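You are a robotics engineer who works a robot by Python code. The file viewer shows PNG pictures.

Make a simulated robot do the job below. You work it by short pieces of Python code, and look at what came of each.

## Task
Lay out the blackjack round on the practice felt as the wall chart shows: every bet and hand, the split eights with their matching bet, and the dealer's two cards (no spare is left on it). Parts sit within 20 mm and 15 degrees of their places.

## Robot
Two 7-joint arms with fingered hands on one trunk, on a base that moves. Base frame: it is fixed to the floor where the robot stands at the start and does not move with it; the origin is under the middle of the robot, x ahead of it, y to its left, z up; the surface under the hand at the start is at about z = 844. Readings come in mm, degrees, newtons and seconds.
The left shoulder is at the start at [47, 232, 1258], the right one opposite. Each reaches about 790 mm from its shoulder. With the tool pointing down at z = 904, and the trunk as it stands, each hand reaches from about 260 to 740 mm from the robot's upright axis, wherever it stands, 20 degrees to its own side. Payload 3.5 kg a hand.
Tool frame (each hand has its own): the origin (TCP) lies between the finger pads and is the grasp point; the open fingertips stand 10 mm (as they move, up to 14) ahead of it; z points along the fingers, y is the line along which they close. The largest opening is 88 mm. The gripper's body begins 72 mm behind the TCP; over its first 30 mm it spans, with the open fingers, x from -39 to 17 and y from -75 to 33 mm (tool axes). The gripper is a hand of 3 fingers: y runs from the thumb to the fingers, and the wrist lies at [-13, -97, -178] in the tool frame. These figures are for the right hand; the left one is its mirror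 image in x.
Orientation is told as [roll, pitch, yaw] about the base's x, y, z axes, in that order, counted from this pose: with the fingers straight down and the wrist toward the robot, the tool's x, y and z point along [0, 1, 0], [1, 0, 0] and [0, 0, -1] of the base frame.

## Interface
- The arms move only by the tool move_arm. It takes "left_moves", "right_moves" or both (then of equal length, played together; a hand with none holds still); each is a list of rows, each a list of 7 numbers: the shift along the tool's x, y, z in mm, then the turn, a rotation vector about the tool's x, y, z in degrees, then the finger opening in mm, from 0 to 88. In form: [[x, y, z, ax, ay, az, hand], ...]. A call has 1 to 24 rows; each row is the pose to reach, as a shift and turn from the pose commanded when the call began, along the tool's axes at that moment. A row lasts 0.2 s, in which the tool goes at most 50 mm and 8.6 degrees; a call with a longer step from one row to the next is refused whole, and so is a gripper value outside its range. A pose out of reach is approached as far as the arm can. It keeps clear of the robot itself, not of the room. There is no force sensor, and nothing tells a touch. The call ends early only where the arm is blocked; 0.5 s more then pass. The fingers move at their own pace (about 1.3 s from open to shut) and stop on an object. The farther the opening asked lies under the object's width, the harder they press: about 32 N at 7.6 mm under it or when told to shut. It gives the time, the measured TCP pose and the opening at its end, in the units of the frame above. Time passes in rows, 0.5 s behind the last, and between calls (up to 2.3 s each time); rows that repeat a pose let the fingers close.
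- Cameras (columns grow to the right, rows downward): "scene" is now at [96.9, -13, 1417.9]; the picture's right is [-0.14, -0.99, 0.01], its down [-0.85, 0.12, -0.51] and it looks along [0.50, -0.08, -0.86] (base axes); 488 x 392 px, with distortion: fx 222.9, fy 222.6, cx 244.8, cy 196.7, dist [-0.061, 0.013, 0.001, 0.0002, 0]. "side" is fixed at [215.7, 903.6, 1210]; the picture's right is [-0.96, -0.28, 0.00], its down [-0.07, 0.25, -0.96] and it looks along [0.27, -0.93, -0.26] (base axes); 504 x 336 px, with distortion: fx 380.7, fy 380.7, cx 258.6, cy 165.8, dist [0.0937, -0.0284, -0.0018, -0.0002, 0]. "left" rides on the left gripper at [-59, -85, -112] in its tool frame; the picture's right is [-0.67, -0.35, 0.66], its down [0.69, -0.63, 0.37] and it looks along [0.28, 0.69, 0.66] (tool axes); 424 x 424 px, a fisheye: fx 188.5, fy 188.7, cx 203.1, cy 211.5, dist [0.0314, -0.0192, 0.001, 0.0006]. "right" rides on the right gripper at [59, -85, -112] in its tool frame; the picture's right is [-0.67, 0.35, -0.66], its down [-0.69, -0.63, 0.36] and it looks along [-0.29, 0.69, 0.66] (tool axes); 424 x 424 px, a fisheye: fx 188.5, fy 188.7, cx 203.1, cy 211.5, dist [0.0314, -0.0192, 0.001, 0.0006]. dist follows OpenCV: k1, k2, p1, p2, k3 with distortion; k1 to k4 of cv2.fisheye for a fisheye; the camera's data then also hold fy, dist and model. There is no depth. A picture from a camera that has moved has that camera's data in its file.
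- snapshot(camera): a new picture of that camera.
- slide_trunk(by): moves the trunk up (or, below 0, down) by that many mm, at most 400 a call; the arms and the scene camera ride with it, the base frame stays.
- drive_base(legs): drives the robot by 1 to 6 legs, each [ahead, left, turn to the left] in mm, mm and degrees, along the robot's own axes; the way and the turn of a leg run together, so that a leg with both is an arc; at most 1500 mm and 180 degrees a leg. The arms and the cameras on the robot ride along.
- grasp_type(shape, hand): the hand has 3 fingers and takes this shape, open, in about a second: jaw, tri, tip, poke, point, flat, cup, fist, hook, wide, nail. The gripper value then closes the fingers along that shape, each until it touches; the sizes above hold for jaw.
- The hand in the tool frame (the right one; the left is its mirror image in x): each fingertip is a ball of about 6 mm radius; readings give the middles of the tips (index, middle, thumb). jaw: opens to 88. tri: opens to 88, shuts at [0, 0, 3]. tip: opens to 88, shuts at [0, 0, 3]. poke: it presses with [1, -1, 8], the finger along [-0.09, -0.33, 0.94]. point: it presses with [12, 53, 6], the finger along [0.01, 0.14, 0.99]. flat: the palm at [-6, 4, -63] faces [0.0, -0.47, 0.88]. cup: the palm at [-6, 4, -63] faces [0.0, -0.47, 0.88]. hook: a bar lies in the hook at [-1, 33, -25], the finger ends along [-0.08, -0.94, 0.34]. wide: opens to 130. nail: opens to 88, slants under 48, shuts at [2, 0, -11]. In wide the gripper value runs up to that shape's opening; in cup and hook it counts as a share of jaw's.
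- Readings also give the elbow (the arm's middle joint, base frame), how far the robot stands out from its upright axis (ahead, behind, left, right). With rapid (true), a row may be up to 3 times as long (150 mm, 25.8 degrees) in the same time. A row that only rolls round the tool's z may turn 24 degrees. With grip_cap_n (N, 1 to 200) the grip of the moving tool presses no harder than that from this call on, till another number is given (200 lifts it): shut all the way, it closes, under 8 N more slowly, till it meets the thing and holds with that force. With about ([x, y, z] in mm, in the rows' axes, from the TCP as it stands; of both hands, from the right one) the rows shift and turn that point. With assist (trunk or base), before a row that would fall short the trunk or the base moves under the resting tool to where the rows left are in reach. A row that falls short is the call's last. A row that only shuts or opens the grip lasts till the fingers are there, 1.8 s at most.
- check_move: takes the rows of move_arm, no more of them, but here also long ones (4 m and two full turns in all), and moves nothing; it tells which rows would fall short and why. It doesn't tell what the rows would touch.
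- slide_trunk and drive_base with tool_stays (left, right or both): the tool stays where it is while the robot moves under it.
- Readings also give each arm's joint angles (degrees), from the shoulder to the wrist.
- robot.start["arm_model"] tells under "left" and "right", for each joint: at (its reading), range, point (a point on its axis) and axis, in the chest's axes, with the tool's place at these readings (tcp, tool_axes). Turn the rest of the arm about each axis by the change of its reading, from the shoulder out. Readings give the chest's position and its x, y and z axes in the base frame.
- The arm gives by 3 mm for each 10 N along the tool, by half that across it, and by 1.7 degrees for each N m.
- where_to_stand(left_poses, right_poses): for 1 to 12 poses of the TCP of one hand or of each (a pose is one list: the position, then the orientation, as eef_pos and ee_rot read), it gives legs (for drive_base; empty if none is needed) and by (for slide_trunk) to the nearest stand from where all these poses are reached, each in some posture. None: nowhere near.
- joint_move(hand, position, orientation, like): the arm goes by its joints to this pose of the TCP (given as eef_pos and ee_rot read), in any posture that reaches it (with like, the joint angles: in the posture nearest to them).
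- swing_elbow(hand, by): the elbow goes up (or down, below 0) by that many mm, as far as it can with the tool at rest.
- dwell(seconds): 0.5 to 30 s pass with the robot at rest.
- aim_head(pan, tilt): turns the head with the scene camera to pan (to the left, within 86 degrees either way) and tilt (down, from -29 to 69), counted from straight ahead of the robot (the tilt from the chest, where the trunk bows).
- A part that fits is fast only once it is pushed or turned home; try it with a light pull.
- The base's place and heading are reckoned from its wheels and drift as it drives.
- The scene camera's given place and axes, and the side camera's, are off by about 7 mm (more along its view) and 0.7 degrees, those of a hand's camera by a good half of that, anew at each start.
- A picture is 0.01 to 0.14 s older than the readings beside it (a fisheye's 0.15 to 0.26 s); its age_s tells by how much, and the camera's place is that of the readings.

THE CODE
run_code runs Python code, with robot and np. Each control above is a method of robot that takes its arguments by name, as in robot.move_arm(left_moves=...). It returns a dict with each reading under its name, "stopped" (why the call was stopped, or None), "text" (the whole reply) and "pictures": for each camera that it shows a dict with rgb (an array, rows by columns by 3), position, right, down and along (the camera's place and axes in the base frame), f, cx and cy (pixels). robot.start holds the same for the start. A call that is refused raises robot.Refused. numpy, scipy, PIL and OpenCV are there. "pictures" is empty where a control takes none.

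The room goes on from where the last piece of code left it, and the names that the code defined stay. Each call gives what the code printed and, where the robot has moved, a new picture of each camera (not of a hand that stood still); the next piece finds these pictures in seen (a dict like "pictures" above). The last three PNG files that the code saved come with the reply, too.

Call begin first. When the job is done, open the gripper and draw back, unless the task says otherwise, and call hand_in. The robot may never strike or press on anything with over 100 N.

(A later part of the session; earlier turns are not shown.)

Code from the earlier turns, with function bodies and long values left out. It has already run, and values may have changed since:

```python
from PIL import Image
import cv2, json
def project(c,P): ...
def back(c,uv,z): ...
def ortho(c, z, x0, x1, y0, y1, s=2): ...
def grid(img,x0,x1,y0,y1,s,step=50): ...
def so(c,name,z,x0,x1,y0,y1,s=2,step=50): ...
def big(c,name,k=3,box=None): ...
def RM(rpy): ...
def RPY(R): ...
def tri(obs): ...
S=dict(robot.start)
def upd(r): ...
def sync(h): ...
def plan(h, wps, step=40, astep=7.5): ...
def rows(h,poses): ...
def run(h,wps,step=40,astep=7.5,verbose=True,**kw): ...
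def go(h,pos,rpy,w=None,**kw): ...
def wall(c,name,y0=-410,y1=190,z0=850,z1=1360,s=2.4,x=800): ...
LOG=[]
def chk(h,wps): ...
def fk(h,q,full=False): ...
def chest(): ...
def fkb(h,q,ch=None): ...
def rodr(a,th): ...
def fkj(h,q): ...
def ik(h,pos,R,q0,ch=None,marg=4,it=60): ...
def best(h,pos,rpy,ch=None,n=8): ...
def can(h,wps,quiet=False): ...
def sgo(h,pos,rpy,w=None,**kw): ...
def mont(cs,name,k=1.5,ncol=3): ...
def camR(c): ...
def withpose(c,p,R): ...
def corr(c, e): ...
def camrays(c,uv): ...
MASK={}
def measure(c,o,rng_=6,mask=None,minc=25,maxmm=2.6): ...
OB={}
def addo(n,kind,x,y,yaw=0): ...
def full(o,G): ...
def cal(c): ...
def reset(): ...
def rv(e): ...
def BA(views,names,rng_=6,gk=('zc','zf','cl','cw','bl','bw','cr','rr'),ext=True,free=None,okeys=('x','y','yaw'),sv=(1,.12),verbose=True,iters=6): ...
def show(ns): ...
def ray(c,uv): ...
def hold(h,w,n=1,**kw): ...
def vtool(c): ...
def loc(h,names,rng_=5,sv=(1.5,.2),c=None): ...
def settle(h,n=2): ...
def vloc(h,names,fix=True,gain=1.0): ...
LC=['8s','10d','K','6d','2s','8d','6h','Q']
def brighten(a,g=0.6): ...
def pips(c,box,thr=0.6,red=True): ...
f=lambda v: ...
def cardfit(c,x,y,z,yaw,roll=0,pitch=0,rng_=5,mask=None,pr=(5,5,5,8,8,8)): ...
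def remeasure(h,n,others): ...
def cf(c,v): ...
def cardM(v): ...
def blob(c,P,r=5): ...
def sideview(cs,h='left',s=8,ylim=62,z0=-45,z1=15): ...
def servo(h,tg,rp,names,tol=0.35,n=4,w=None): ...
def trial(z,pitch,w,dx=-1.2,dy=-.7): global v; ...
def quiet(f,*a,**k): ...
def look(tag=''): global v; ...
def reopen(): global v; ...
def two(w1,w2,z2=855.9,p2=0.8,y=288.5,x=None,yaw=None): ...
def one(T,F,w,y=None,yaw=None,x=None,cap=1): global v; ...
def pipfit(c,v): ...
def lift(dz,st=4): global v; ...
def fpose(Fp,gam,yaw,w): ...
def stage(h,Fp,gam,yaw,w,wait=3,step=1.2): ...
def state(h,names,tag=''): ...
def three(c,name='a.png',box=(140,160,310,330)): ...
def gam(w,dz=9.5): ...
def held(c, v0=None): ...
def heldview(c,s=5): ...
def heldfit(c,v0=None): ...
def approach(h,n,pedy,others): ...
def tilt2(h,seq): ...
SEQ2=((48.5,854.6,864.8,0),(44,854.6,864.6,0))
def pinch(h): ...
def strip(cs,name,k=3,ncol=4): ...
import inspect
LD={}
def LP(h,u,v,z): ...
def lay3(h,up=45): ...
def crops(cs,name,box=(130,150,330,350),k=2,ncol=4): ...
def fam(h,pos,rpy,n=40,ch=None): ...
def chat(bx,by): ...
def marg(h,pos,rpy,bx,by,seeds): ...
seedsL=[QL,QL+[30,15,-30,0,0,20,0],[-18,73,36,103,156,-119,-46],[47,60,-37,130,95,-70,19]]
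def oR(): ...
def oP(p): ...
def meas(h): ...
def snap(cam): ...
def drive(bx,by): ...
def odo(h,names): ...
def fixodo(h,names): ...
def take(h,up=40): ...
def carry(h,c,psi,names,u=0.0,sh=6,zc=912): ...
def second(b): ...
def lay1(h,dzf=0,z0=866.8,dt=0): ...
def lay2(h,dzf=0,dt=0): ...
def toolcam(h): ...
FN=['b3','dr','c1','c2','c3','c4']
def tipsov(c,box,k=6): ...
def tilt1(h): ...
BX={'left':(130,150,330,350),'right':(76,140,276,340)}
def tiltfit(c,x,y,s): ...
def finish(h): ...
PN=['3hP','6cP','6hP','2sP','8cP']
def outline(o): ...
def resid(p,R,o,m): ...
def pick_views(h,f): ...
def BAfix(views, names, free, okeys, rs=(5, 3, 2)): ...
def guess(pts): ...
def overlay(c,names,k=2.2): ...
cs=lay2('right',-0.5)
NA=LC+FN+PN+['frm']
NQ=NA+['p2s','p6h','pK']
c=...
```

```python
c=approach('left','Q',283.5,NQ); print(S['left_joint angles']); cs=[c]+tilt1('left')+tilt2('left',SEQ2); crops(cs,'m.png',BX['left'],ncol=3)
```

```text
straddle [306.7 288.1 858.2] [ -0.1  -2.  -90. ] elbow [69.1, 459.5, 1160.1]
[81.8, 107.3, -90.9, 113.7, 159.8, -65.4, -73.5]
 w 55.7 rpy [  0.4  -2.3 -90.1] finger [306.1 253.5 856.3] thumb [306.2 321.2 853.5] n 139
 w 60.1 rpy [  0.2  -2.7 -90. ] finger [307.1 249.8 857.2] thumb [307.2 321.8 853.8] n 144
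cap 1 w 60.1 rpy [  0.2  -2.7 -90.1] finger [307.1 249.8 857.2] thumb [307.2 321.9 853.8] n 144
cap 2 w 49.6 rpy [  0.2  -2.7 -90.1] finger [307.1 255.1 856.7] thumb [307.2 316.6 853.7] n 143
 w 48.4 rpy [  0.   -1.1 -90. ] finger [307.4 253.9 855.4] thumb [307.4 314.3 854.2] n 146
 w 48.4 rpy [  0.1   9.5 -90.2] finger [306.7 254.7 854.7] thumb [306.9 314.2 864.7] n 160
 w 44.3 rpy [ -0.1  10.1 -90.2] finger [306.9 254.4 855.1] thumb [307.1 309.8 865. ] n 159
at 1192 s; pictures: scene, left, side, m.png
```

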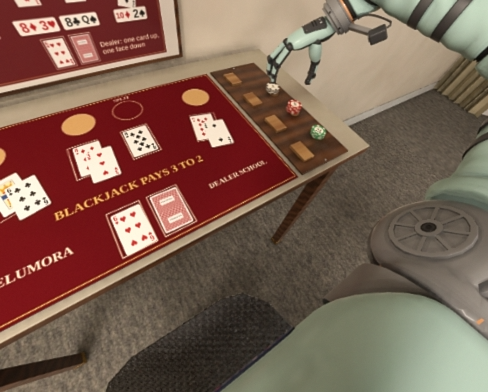

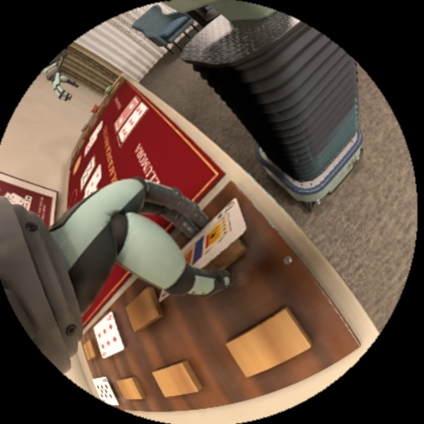

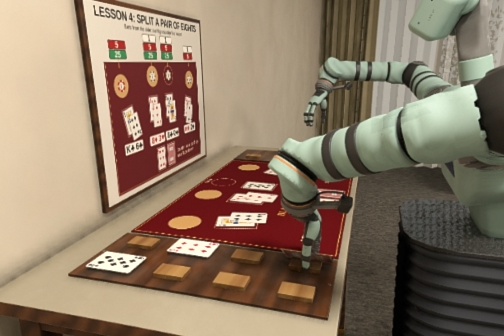

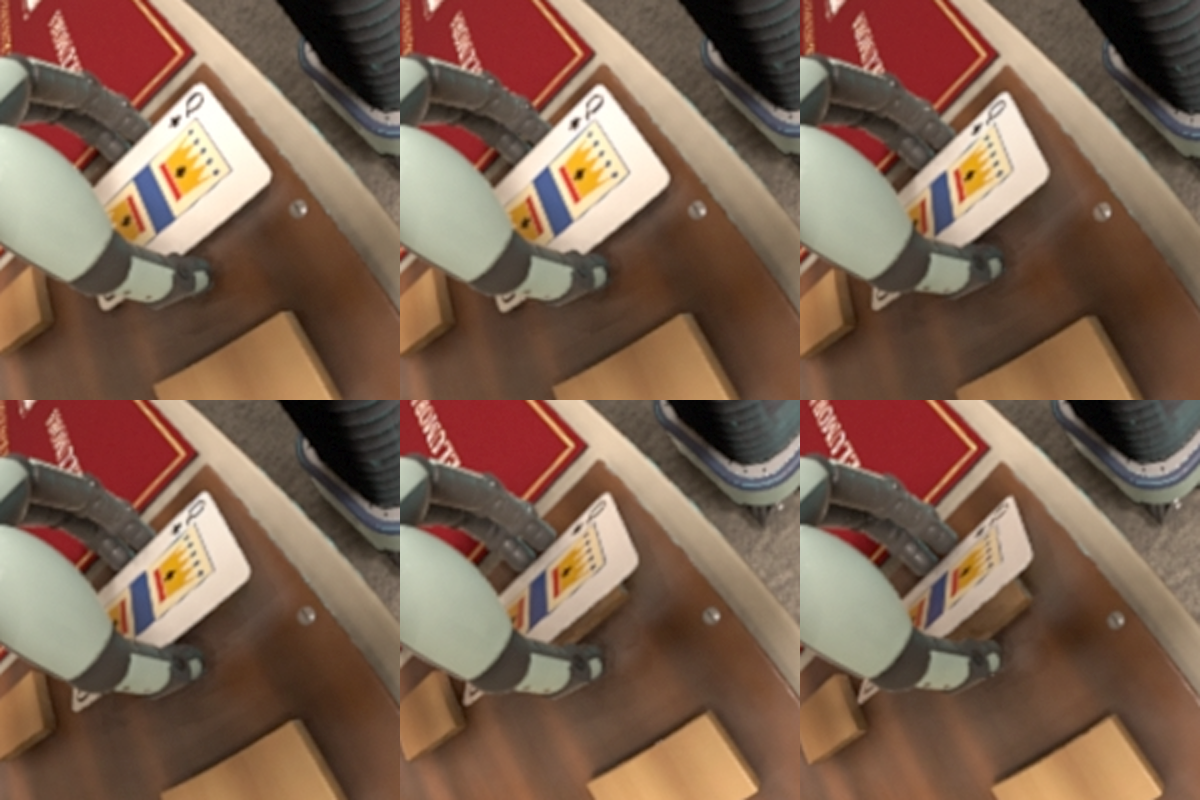

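```python
c=finish('left'); LC.remove('Q'); NA=LC+FN+PN+['frm']
```

```text
w 40.9 rpy [ -0.1  10.1 -90.2] finger [306.3 253.8 854.9] thumb [306.4 305.9 864.2] n 153
 w 37.1 rpy [ -0.2  11.3 -90.2] finger [306.2 252.7 855.3] thumb [306.3 300.8 864.9] n 154
 w 33.1 rpy [ -0.5  12.5 -90.2] finger [306.8 253.  855.7] thumb [307.  297.  865.4] n 155
 w 29.3 rpy [ -0.6  13.5 -90.2] finger [306.5 253.3 855.3] thumb [306.6 293.5 864.9] n 154
 w 24.5 rpy [ -0.2  14.3 -90.1] finger [306.1 253.6 856. ] thumb [306.2 288.9 865. ] n 157
 w 21.2 rpy [ -0.2  14.3 -90.1] finger [305.7 253.1 856.5] thumb [305.8 285.3 864.7] n 153
 w 17.8 rpy [ -0.1  11.4 -90.2] finger [305.7 253.8 859.5] thumb [305.8 283.  865.4] n 148
 w 12.7 rpy [  0.    6.1 -90. ] finger [306.2 254.9 863.4] thumb [306.3 279.5 866. ] n 147
 w 8.2 rpy [  0.    0.1 -90.1] finger [305.9 255.1 866.4] thumb [305.9 275.3 866.5] n 126
 w 0.3 rpy [  0.2   0.2 -90.1] finger [306.  255.4 865. ] thumb [306.  267.7 865. ] n 114
[[-6.7, 5.1, 3.5], [7.2, 4.1, 3.2], [-0.4, -5.5, 2.5]]
depth 20.000520156035236
 w 0.3 rpy [  0.2   0.2 -90.2] finger [306.1 255.6 915.2] thumb [306.2 267.9 915.2] n 169
at 1215 s; pictures: scene, left, side, m.png, h.png
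```

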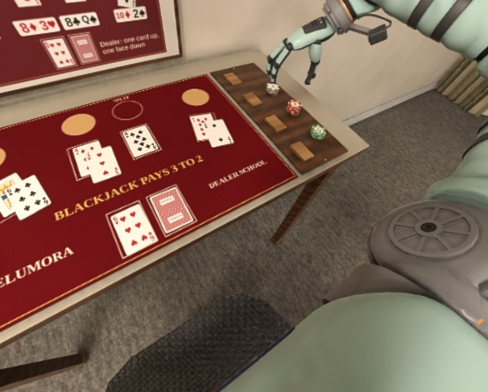

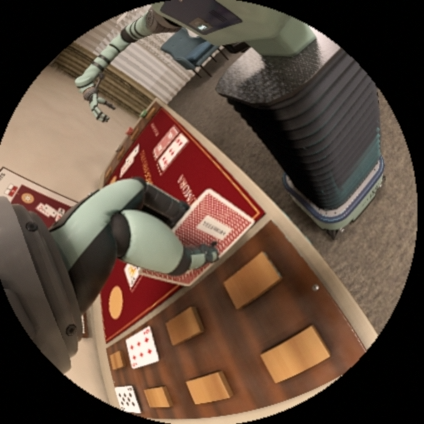

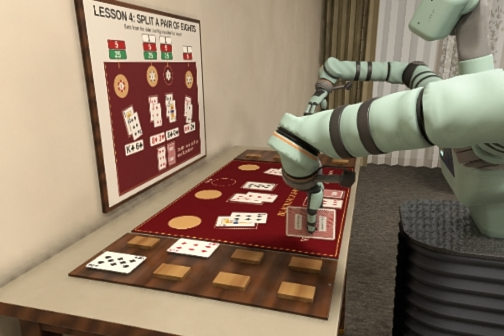

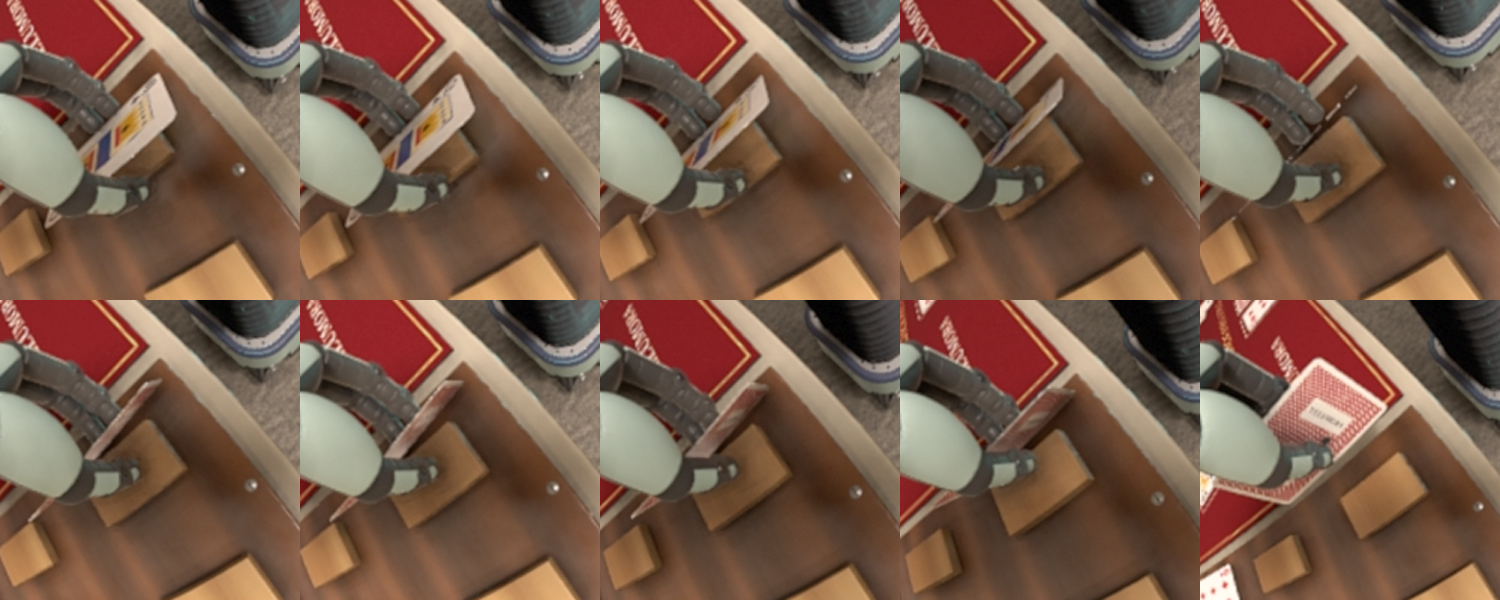

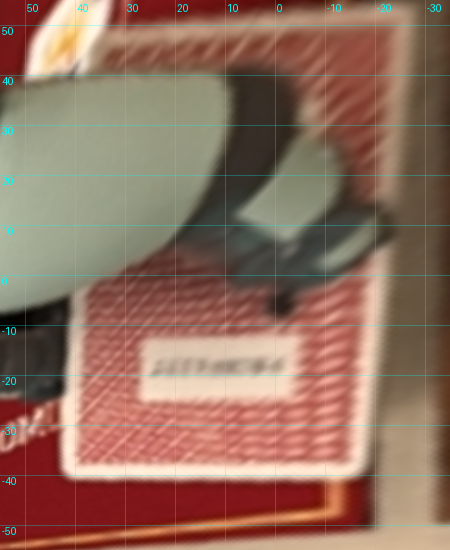

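```python
sgo('left',[410,100,925],[0,-3,-90],0,step=25,verbose=False)
t=second('b3'); print(t)
c=carry('left',t,0,NA,u=-3.5,sh=6)
cs=[c]+lay1('left',0,866.2,dt=1.5); crops(cs,'m.png',BX['left'],k=1.8,ncol=5); three(cs[-1],'a.png')
```

```text
q [97.5, 77.8, -84.2, 107.2, 147.1, -60.3, -38.6] elbow [216.4, 398.3, 1146.7]
[ 499.33369641 -170.74309063]
elbow [332.2, 148.4, 1104.0] [106.0, 23.4, -83.3, 60.1, 141.5, -57.2, -29.0]
  vis [ 496.  -191.2  880.7] [ -0.37 -12.07 -89.76] d [0.2 0.3 0.7] [-0.1  0.4  0.2] n 116 read [499.7, -194.2, 881.2] w 0.3
elbow [330.4, 164.2, 1071.8]
down [ 495.6 -192.1  867.4]
 w 7.5 rpy [  0.1 -12.  -90.2] finger [ 495.3 -194.3  863.3] thumb [ 495.4 -175.2  859.2] n 106
 w 16.2 rpy [ -0.4  -4.8 -90.1] finger [ 496.1 -197.2  857.5] thumb [ 496.1 -169.1  855.2] n 118
 w 20.0 rpy [  0.1   2.2 -90.5] finger [ 495.  -196.2  853.1] thumb [ 495.3 -164.2  854.3] n 119
at 1231 s; pictures: scene, left, side, m.png, a.png
```

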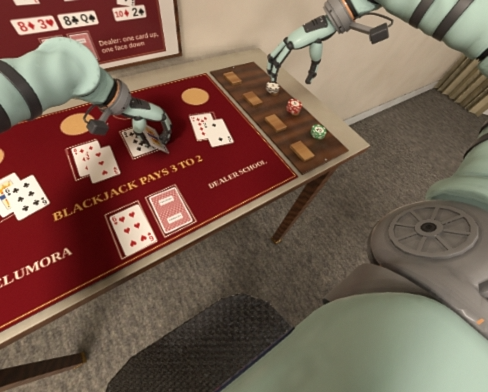

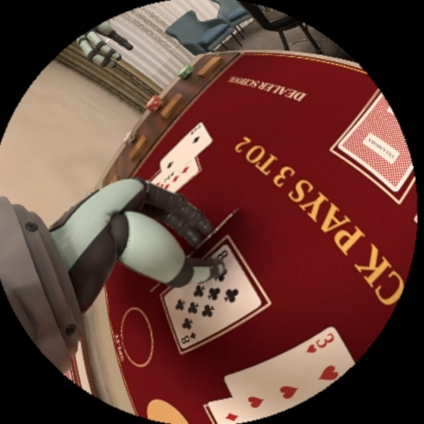

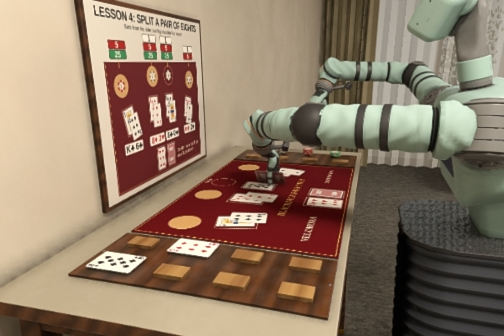

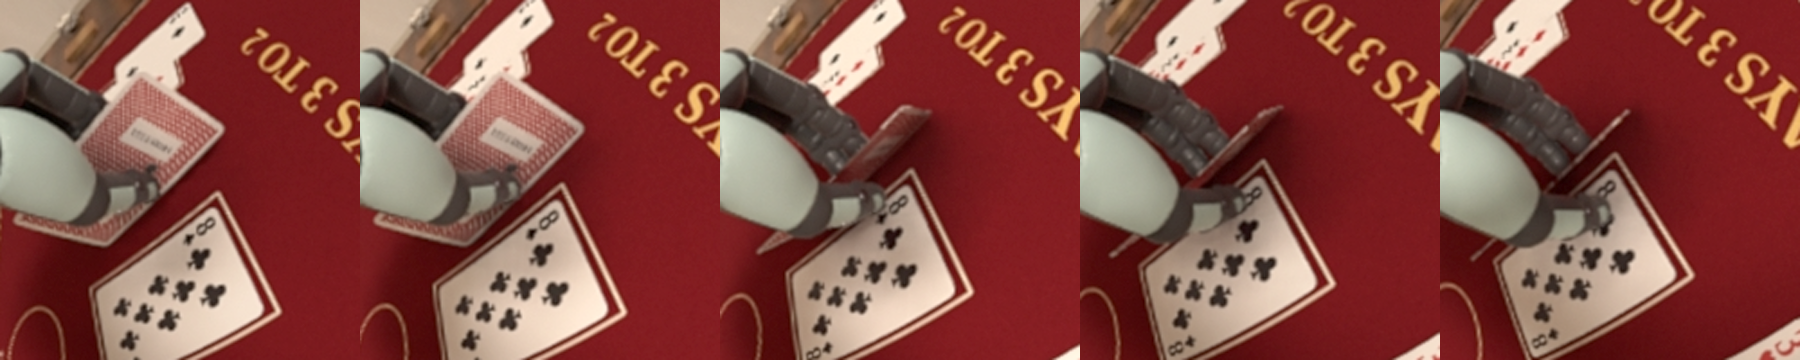

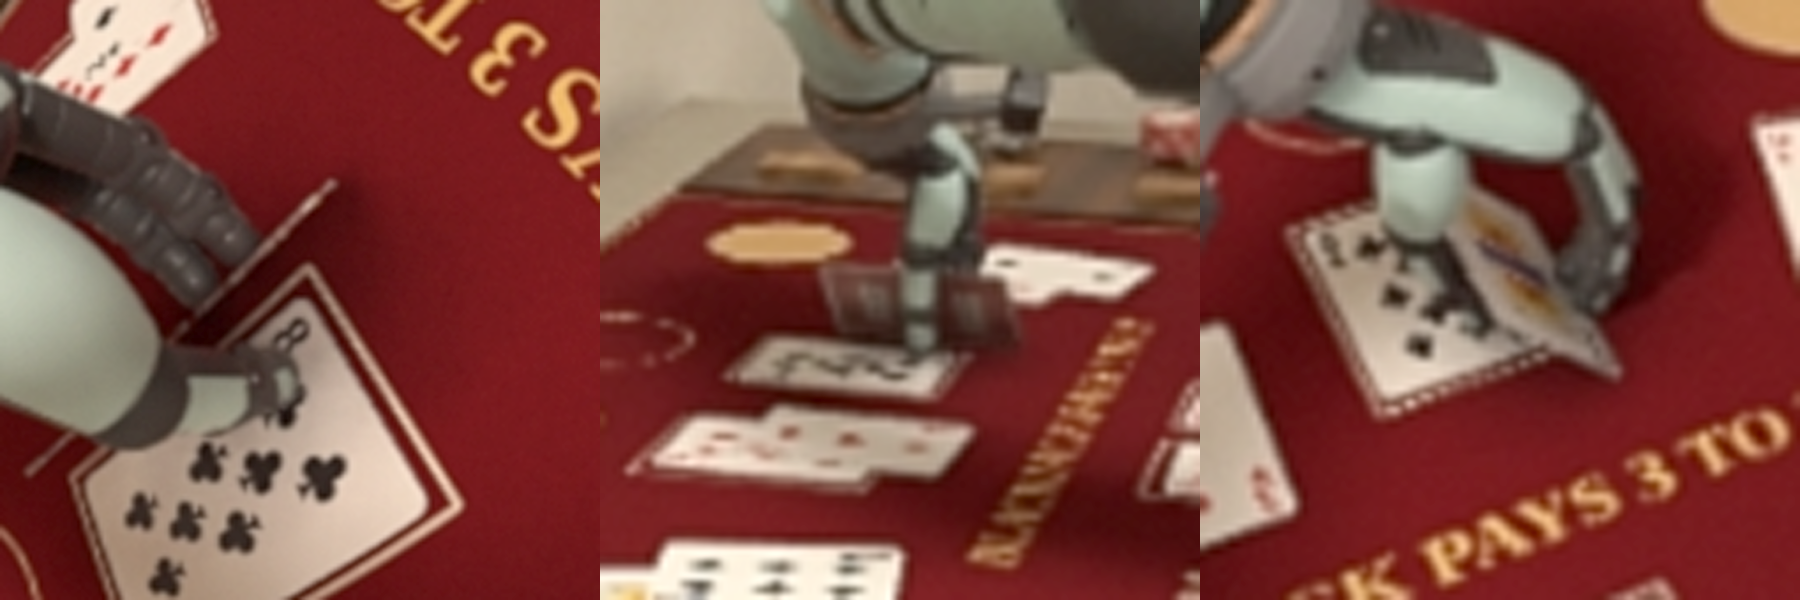

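```python
LD['left']['names']=[n for n in NA if n not in('8cP','b3')]
cs=lay2('left',-0.7,dt=1.5); c=lay3('left'); crops(cs+[c],'m.png',BX['left'],k=1.5,ncol=4)
v,k=cardfit(c,t[0],t[1],847.4,0,rng_=6,pr=(10,10,.3,.3,.3,10)); print(v,k)
Image.fromarray(np.array(grid(ortho(cal(c),847,420,600,-240,-90,4),420,600,-240,-90,4,20))).save('o.png')
OB['QP']=dict(kind='card',x=v[0],y=v[1],yaw=v[5],z=847.4); PN=['3hP','6cP','6hP','2sP','QP']; FN=['dr','c1','c2','c3','c4']; NA=LC+FN+PN+['frm']
sgo('left',[480,-100,950],[0,0,-90],64,step=25,verbose=False)
sgo('left',[420,200,1000],[0,0,-70],64,step=35,verbose=False)
```

```text
w 29.3 rpy [ -0.8   2.5 -89.9] finger [ 495.1 -198.1  853.1] thumb [ 495.  -156.9  854.9] n 72
 w 37.3 rpy [ -0.2   1.7 -90. ] finger [ 495.6 -197.6  851. ] thumb [ 495.6 -148.3  852.4] n 80
 w 45.1 rpy [ -1.    1.9 -90. ] finger [ 494.7 -197.5  852.8] thumb [ 494.7 -140.4  854.7] n 84
 w 51.9 rpy [ -0.1   1.3 -89.9] finger [ 495.2 -198.1  851.4] thumb [ 495.1 -134.2  852.9] n 87
 w 55.3 rpy [ -0.6   1.4 -89.9] finger [ 494.5 -196.4  852.6] thumb [ 494.4 -129.1  854.2] n 92
 w 64.3 rpy [ -0.7   1.4 -89.2] finger [ 496.6 -196.9  851.7] thumb [ 495.6 -120.7  853.6] n 81
[ 500.21768611 -165.96936613  847.31979291    0.11972553   -0.03777148
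    1.99939795] 20
   q [109.0, 39.7, -83.4, 76.4, 142.1, -64.2, -21.8] elbow [318.7, 224.1, 1144.5]
   q [102.6, 92.6, -81.7, 105.0, 149.7, -70.0, -23.5] elbow [148.3, 435.3, 1176.3]
at 1248 s; pictures: scene, left, side, m.png, o.png
```

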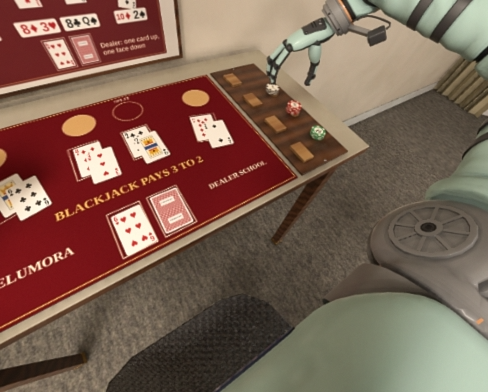

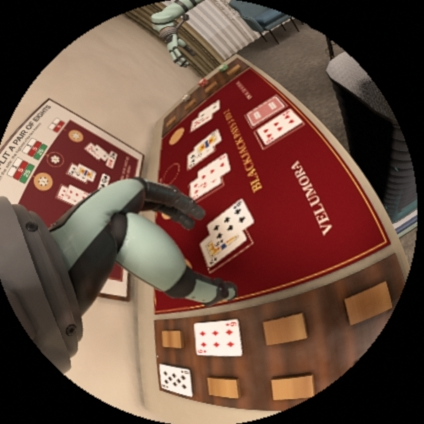

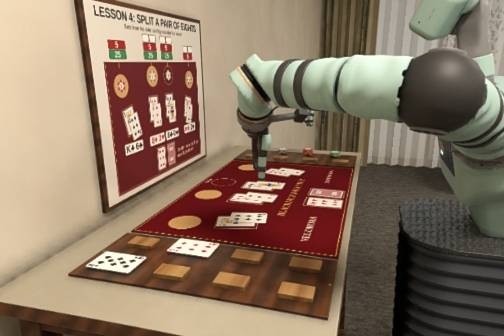

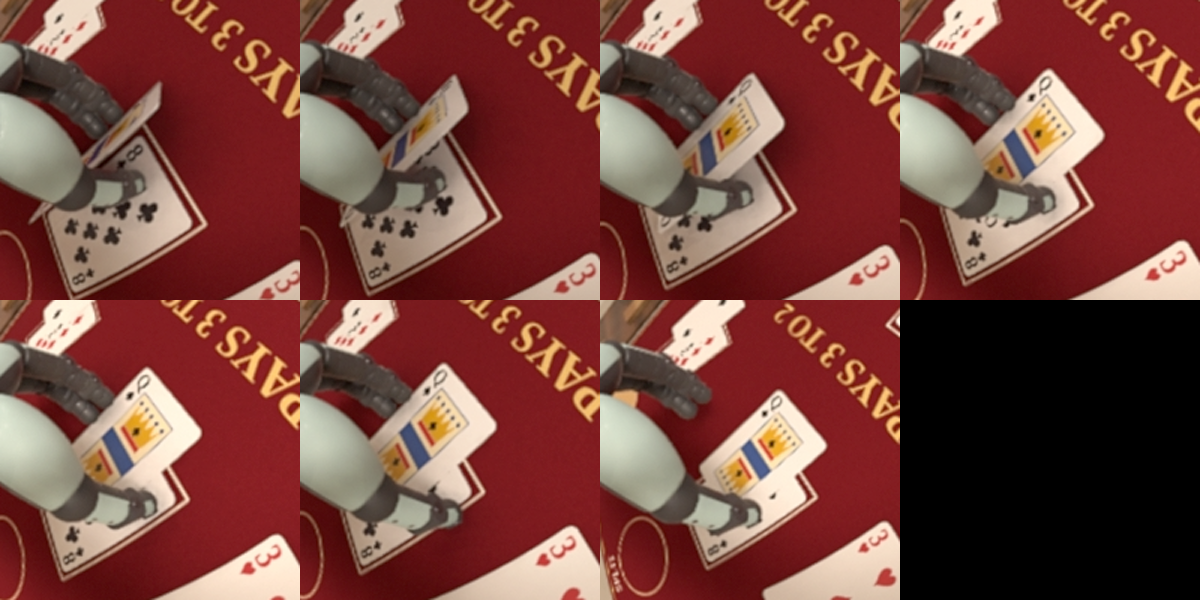

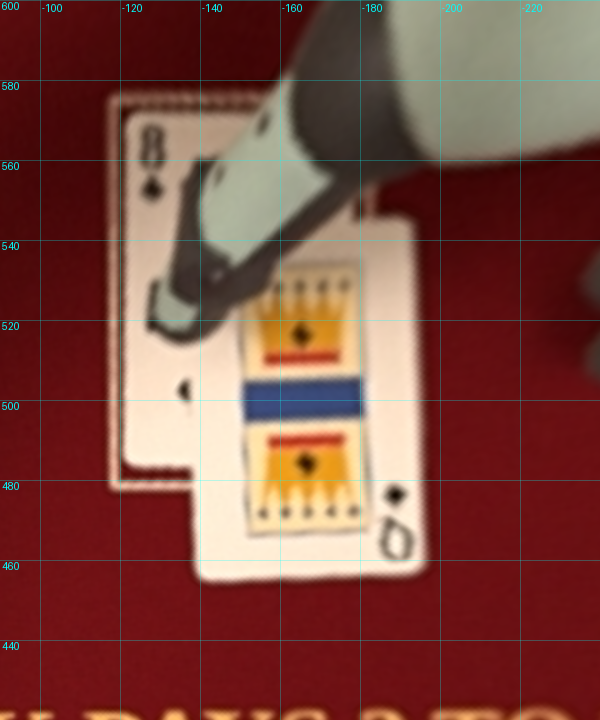

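```python
def unwrap(c,x,y,r=19.9,z0=846,z1=882,s=8,half=75):
    k=cal(c); d=k['position'][:2]-[x,y]; a0=np.arctan2(d[1],d[0]); A=a0+np.radians(np.linspace(-half,half,int(2*half*np.pi/180*r*s)))
    Z=np.linspace(z1,z0,int((z1-z0)*s)+1); AA,ZZ=np.meshgrid(A,Z); P=np.stack([x+r*np.cos(AA),y+r*np.sin(AA),ZZ],-1)
    uv=project(k,P).astype(np.float32); im=cv2.remap(brighten(c['rgb'],.6),uv[...,0],uv[...,1],cv2.INTER_CUBIC).copy()
    for z in range(int(z0)+4-int(z0)%2,int(z1),2):
        j=int((z1-z)*s); cv2.line(im,(0,j),(8,j),(0,255,255),1)
        if z%4==0: cv2.putText(im,str(z),(10,j+4),0,.35,(0,255,255),1)
    return im
def score(c,o):
    k=cal(c); d=k['position']-[o['x'],o['y'],o['z']-6]; D=np.linalg.norm(d); u=project(k,np.array([o['x'],o['y'],o['z']-6]))
    if np.hypot(u[0]-203,u[1]-211)>185 or MASK[c['name']][int(u[1]),int(u[0])]==0: return 0
    return (np.hypot(*d[:2])-20)/D/D
al=[c for c in LOG if c['name']=='right' and 'dv' in c and c.get('nobs',100)>55]
rows_=[]
for n in('Lg','Lr','Lw'):
    o=OB[n]; ss=sorted(al,key=lambda c:-score(c,o)); sel=[]
    for c in ss:
        if all(np.linalg.norm(c['position']-k['position'])>35 for k in sel): sel.append(c)
        if len(sel)==4: break
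    rows_.append(np.hstack([unwrap(c,o['x'],o['y']) for c in sel])); print([round(score(c,o)*188,2) for c in sel])
Image.fromarray(np.vstack(rows_)).save('m.png')
```

```text
[np.float64(0.73), np.float64(0.57), np.float64(0.35), np.float64(0.28)]
[np.float64(0.78), np.float64(0.74), np.float64(0.67), np.float64(0.64)]
[np.float64(0.73), np.float64(0.66), np.float64(0.61), np.float64(0.58)]
at 1248 s; pictures: m.png
```

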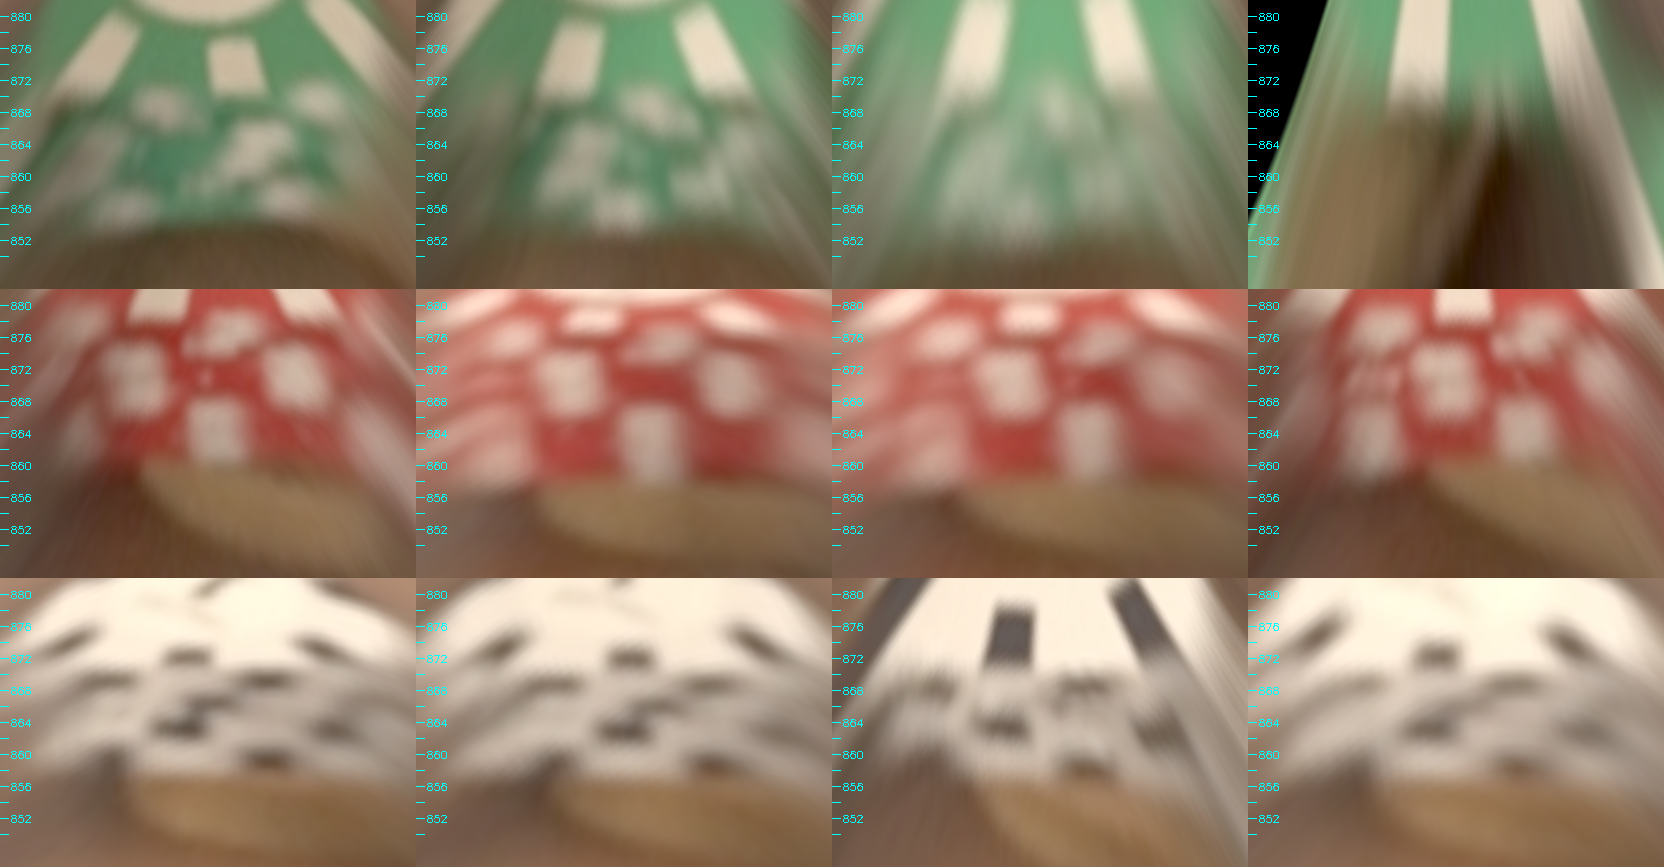

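```python
P_={'g':[341.6,-561.6,870],'r':[447.4,-563.3,875],'w':[548.2,-562.8,870],'c1':[621.4,154.4,856],'c2':[646.3,-39.2,856],'c3':[646.8,-158,856],'c4':[622,-344.5,856]}
seedsR=seedsL+[[86,52,-59,114,91,-98,90],[60,90,-42,130,91,-71,63]]
print(list(P_))
for by in(-200,-130,-60):
    for yaw in(20,45,70):
        print(by,yaw,[int(marg('right',P_[k],[0,0,yaw],5,by,seedsR)[0]) for k in P_])
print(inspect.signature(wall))
```

```text
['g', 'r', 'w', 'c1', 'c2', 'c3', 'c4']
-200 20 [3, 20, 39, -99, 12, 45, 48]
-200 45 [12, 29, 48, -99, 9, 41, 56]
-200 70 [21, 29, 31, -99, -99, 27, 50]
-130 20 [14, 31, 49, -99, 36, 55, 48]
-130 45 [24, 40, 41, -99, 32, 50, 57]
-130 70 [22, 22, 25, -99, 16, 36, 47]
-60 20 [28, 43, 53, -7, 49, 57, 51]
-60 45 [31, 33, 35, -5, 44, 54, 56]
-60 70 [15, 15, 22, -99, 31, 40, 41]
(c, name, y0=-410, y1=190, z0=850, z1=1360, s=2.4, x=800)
at 1248 s; pictures: none, as the robot has not moved
```

```python
for by in(-20,20,60):
    for yaw in(20,35,50):
        print(by,yaw,[int(marg('right',P_[k],[0,0,yaw],8,by,seedsR)[0]) for k in P_])
upd(robot.aim_head(pan=-5,tilt=5)); c=snap('scene'); wall(c,'w.png')
```

```text
-20 20 [36, 48, 47, 22, 55, 55, 54]
-20 35 [35, 36, 37, 23, 53, 59, 58]
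-20 50 [24, 25, 25, 19, 48, 54, 50]
20 20 [42, 44, 35, 35, 59, 54, 58]
20 35 [31, 33, 23, 35, 57, 59, 53]
20 50 [21, 22, 4, 32, 51, 53, 44]
60 20 [39, 40, 20, 44, 56, 54, 55]
60 35 [28, 29, -1, 44, 59, 59, 47]
60 50 [18, 20, -99, 41, 53, 52, 37]
at 1249 s; pictures: scene, side, w.png
```

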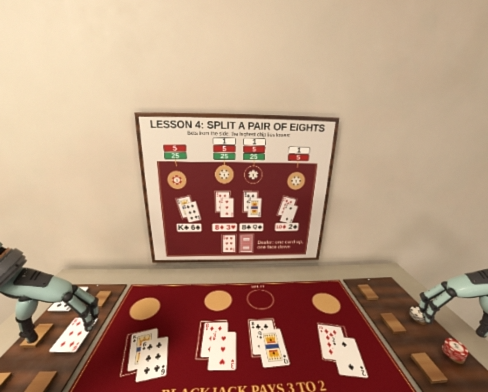

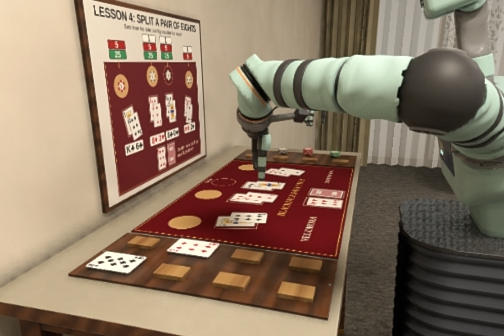

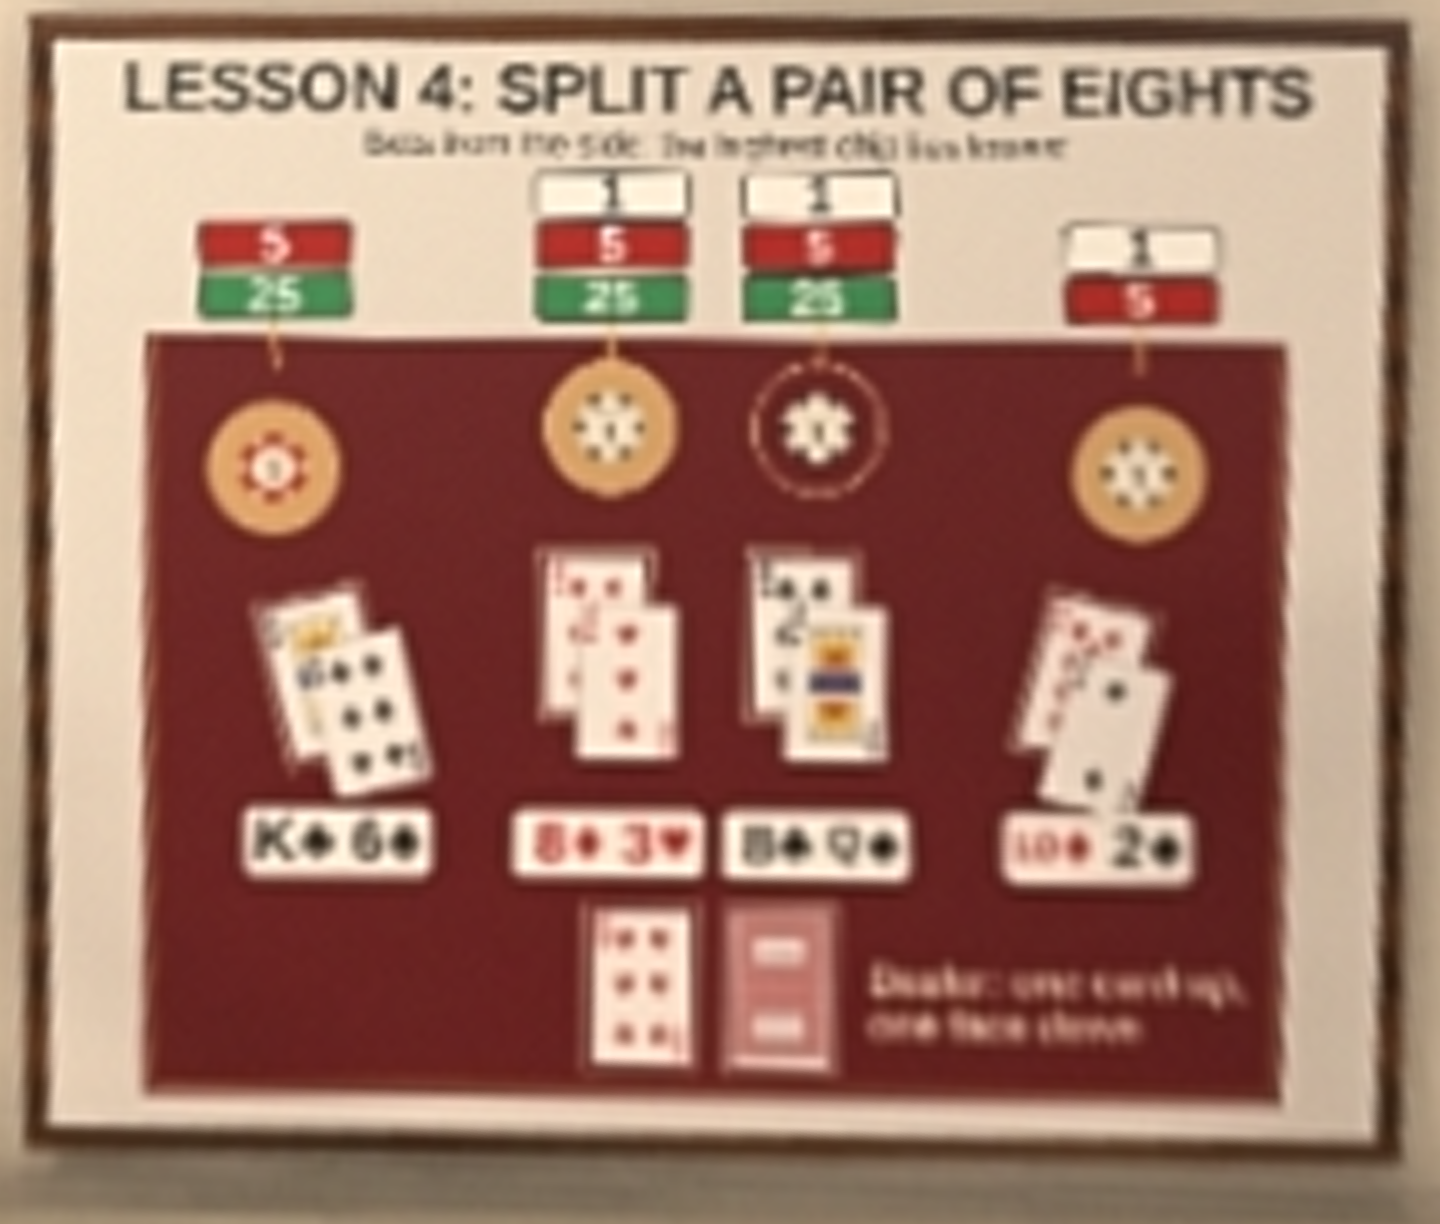

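```python
upd(robot.aim_head(pan=-42,tilt=42))
sgo('left',[330,340,1030],[0,0,-35],64,step=35,verbose=False)
sgo('right',[380,-600,980],[0,0,35],56,step=30,verbose=False)
drive(5,0)
OB['p3h']=dict(OB['p6c'],x=648.4); OB['pbk']=dict(OB['p6c'],x=314.2)
NT=['frm','c3','c4','c2','2sP','QP','3hP','p6c','p8c','p3h','pbk']; NA=NT+['Lg','Lr','Lw']
c=fixodo('right',NA)
sgo('right',[342,-562,915],[0,0,30],56,step=25,verbose=False); p,R,c=vloc('right',NA)
Image.fromarray(overlay(c,NA)).save('m.png'); print(S['right_fingertips'])
```

```text
q [103.8, 125.9, -82.2, 118.5, 143.1, -69.6, -3.7] elbow [-23.2, 453.7, 1180.5]
   q [58.9, 118.1, -59.7, 86.9, 164.7, -67.8, -39.5] elbow [33.1, -578.7, 1197.6]
base [2.7, -3.7, -0.1] None t 1256.2
odo: vis-read [-2.2  6.1  0.9] [-0.25  0.1  -0.39] n 226
  vis [ 450.5 -531.8  981.7] [-0.02  0.27 34.5 ] d [-0.2 -0.2  0.7] [-0.2  0.1 -0.1] n 226 read [451.2, -538.1, 980.8] w 56.2
ODO [-0.24175553  6.59326597  0.00255897]
   q [84.6, 132.6, -100.6, 99.9, 165.1, -56.9, -57.4] elbow [20.2, -510.0, 1194.7]
  vis [ 341.2 -561.9  914.7] [-0.05 -0.27 30.22] d [-0.8  0.1 -0.3] [ 0.1 -0.3  0.2] n 138 read [343.1, -570.3, 913.9] w 56.2
[[6.5, 33.7, 2.8], [-7.2, 34.2, 3.1], [-0.2, -35.2, 3.3]]
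at 1260 s; pictures: scene, right, left, side, m.png
```

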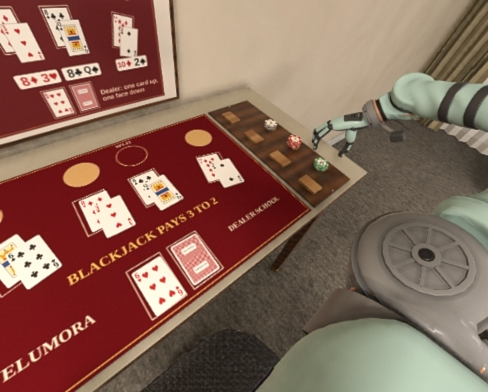

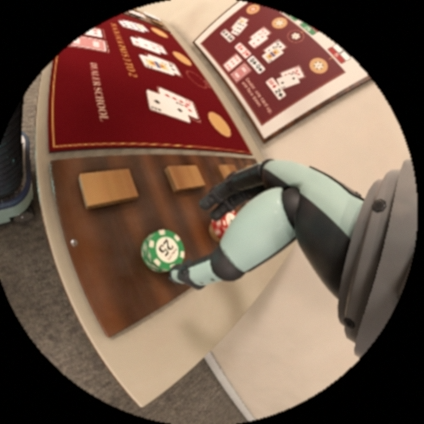

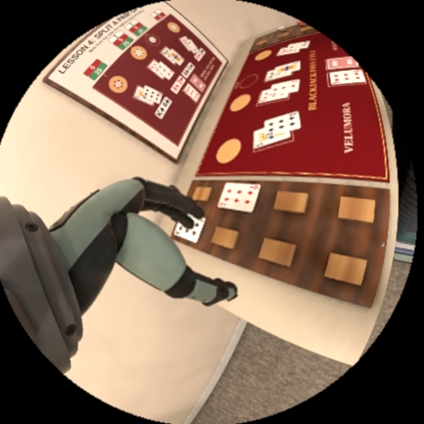

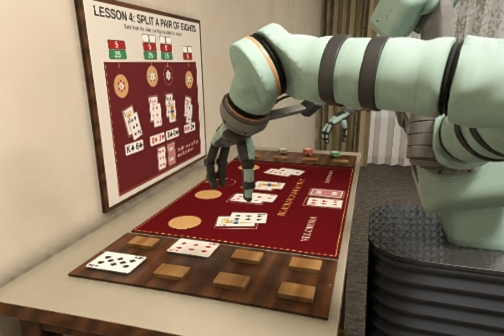

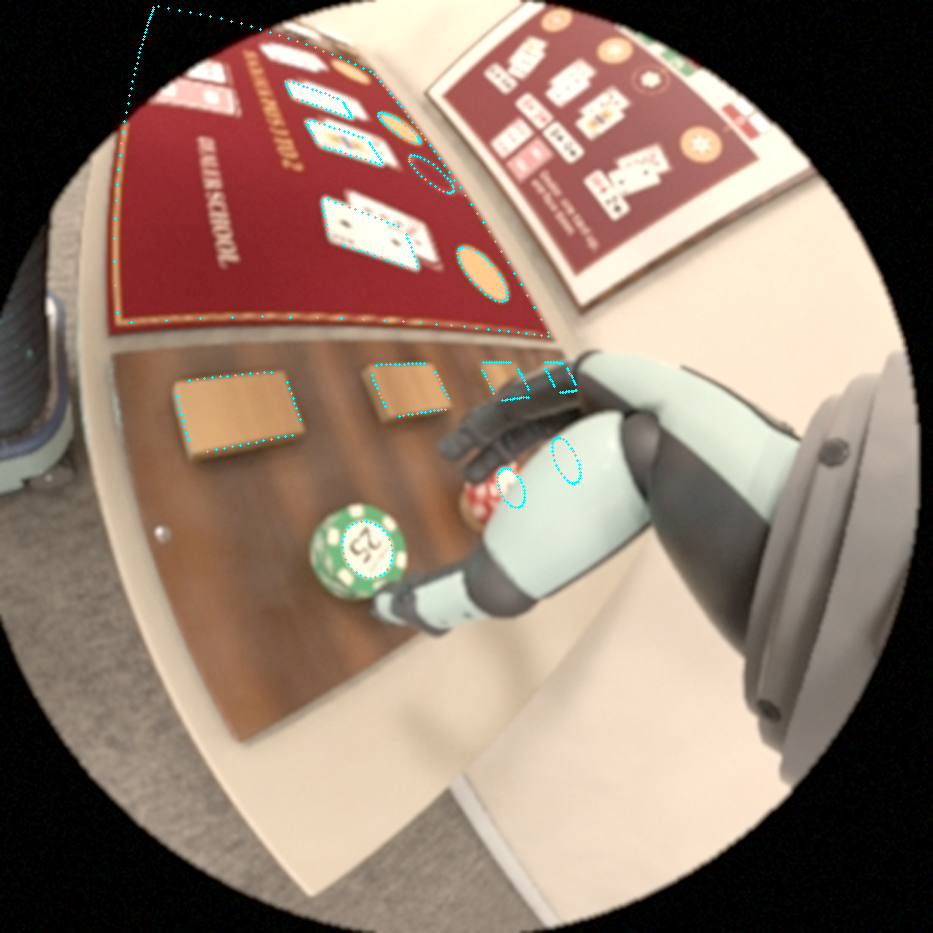

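```python
for h in('left','right'):
  for lo,hi in((30,38),(38,49),(49,58),(58,68)):
    T_=np.unique(np.array([np.r_[np.ravel(c['S'][h+'_fingertips']),c['S'][h+'_width']] for c in LOG if c['name']==h and c['S'][h+'_shape']=='tri' and lo<c['S'][h+'_width']<=hi]),axis=0)
    print(h,lo,hi,len(T_),np.round(T_.mean(0),1),np.round(T_.std(0)[[2,5,8]],2))
go('right',[345,-560,975],[0,0,30],56,step=20,verbose=False)
b=S['robot x, y, heading']; q1=marg('right',S['right_eef_pos'],[0,0,30],b[0],b[1],seedsR); print(q1)
fam('right',S['right_eef_pos'],[0,0,30])
```

```text
left 30 38 22 [ -7.2  23.4   3.    7.7  23.4   3.1  -0.2 -23.8   2.3  34.9] [0.38 0.28 0.61]
left 38 49 35 [ -7.2  28.5   3.    7.5  28.3   3.   -0.  -29.1   2.2  44.8] [0.35 0.48 0.57]
left 49 58 70 [ -7.2  32.8   3.1   7.5  33.2   3.1  -0.  -33.6   2.4  53.6] [0.49 0.41 0.66]
left 58 68 76 [ -7.2  37.3   3.1   7.3  37.4   3.    0.1 -38.3   2.4  62.4] [0.54 0.48 0.61]
right 30 38 11 [  7.   23.2   2.9  -7.7  22.6   3.6   0.1 -23.7   2.7  33.6] [0.41 0.55 0.63]
right 38 49 22 [  7.   28.    3.1  -7.5  28.    3.6  -0.  -28.4   2.6  44. ] [0.38 0.52 0.56]
right 49 58 21 [  7.1  33.    3.1  -7.3  33.5   3.2  -0.  -33.6   2.4  54.2] [0.43 0.48 0.67]
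right 58 68 13 [  7.   37.7   3.3  -7.2  37.5   3.2  -0.1 -38.7   2.7  63.9] [0.51 0.37 0.74]
(np.float64(24.14080309491277), array([ -27.4667869 ,   76.19192575,   60.37768859,   94.98796293,
        139.85919691, -100.39410388,   -9.06383074]), array([  14.56420828, -537.23140054, 1048.79917803]))
[  13.   59.   60.   96.  152. -160.   34.] [ 115. -511.  937.]
[ 131.  139. -113.   97.  145.  -87.  -23.] [   5. -519. 1108.]
[ 109.  136. -103.   98.  153.  -76.  -34.] [   4. -513. 1155.]
[ 103.  135. -100.   98.  156.  -74.  -37.] [   6. -510. 1167.]
[ 99. 135. -98.  98. 157. -72. -39.] [   7. -509. 1175.]
[ 95. 135. -96.  98. 159. -71. -41.] [   9. -507. 1182.]
[ 94. 135. -95.  98. 160. -70. -41.] [   9. -506. 1184.]
[ 93. 135. -95.  98. 160. -70. -41.] [   9. -506. 1185.]
[ 121.   46.  109.   98.  -38. -136.  -92.] [ 355. -359. 1206.]
[  19.  143.  -62.   97. -144.  -63.  -85.] [  99. -445. 1295.]
[139.  53. 116.  97.  42. 107.   5.] [ 306. -370. 1274.]
[ 21. 142. -62.  97.   0.  62.  63.] [  94. -447. 1293.]
at 1261 s; pictures: scene, right, side
```

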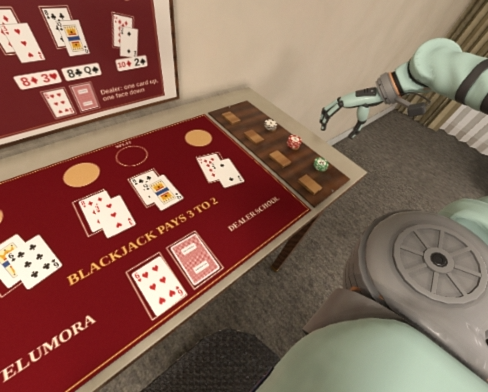

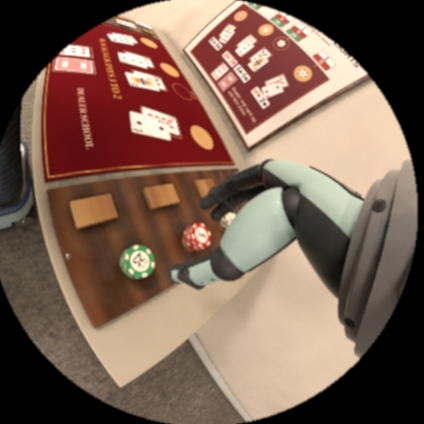

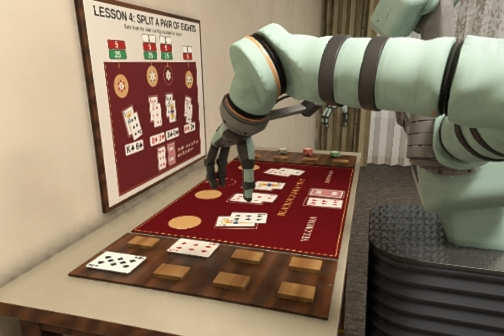

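```python
r=upd(robot.joint_move(hand='right',position=S['right_eef_pos'],orientation=[0,0,25],like=[float(a) for a in q1[1]])); sync('right'); print(S['right_joint angles'],S['right_elbow'],r['stopped'])
vloc('right',NA)
YW=25; RP=[0,-0.7,YW]
def labfit(cs,n,ks=('x','y','z'),r=12.55):
    from scipy.optimize import least_squares
    o=OB[n]
    for r_ in(3,2):
        obs=[(cal(c),measure(cal(c),o,r_,mask=MC[c['name']])) for c in cs]; obs=[(k,m) for k,m in obs if m is not None]; x0=np.array([o[k] for k in ks],float)
        if not obs: print('no label'); return None
        def f(x):
            q=dict(o); q.update(zip(ks,x)); return np.concatenate([resid(k['position'],camR(k),q,m) for k,m in obs]+[(x-x0)*.05])
        s=least_squares(f,x0,loss='cauchy',f_scale=.4); o=dict(o); o.update(zip(ks,map(float,s.x)))
    print('  label',n,np.round([o['x'],o['y'],o['z']],2),'n',len(s.fun)-len(ks),'med',round(np.median(np.abs(s.fun)),2)); return o
m=np.ones((424,424),np.uint8); cv2.fillPoly(m,[np.array([[424,140],[250,150],[203,190],[199,206],[212,220],[228,222],[217,250],[176,262],[170,285],[240,292],[424,424]])],0); MC={'right':m*(MASK['right']>=0)}
o=OB['Lg']; cs=[]
for z in(930,900,885):
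    go('right',[o['x'],o['y'],z],RP,52,step=12,verbose=False); cs.append(vloc('right',NA)[2]); labfit(cs[-1:],'Lg')
labfit(cs,'Lg'); print(S['right_joint angles']); crops(cs,'m.png',(110,160,270,320),k=3,ncol=3)
```

```text
[-28.4, 74.8, 61.9, 97.8, 136.2, -98.1, -4.2] [5.1, -533.8, 1047.8] None
  vis [ 344.4 -561.   973.7] [ 0.1  -0.15 24.92] d [-0.1 -0.2  0.8] [-0.   0.  -0.2] n 155 read [344.9, -567.0, 972.9] w 56.2
  vis [ 341.  -561.2  929.3] [ 0.13 -0.15 24.94] d [-0.5  0.4 -0.7] [-0.1  0.6 -0.1] n 147 read [341.5, -568.0, 928.5] w 52.1
  label Lg [ 341.97 -561.5   869.42] n 32 med 0.15
  vis [ 341.7 -561.6  900.4] [-0.01 -0.8  24.94] d [0.1 0.  0.4] [ 0.  -0.1 -0.1] n 134 read [342.1, -568.6, 900.6] w 52.1
  label Lg [ 342.07 -561.43  869.47] n 26 med 0.12
  vis [ 341.6 -560.7  884.3] [-0.   -0.88 24.95] d [ 0.   0.9 -0.7] [ 0.1 -0.2 -0. ] n 123 read [342.1, -568.2, 884.3] w 52.1
  label Lg [ 342.62 -561.56  868.79] n 24 med 0.14
  label Lg [ 342.   -561.5   869.51] n 82 med 0.17
[-23.4, 65.3, 50.3, 100.4, 125.3, -90.4, -12.7]
at 1270 s; pictures: scene, right, side, m.png
```

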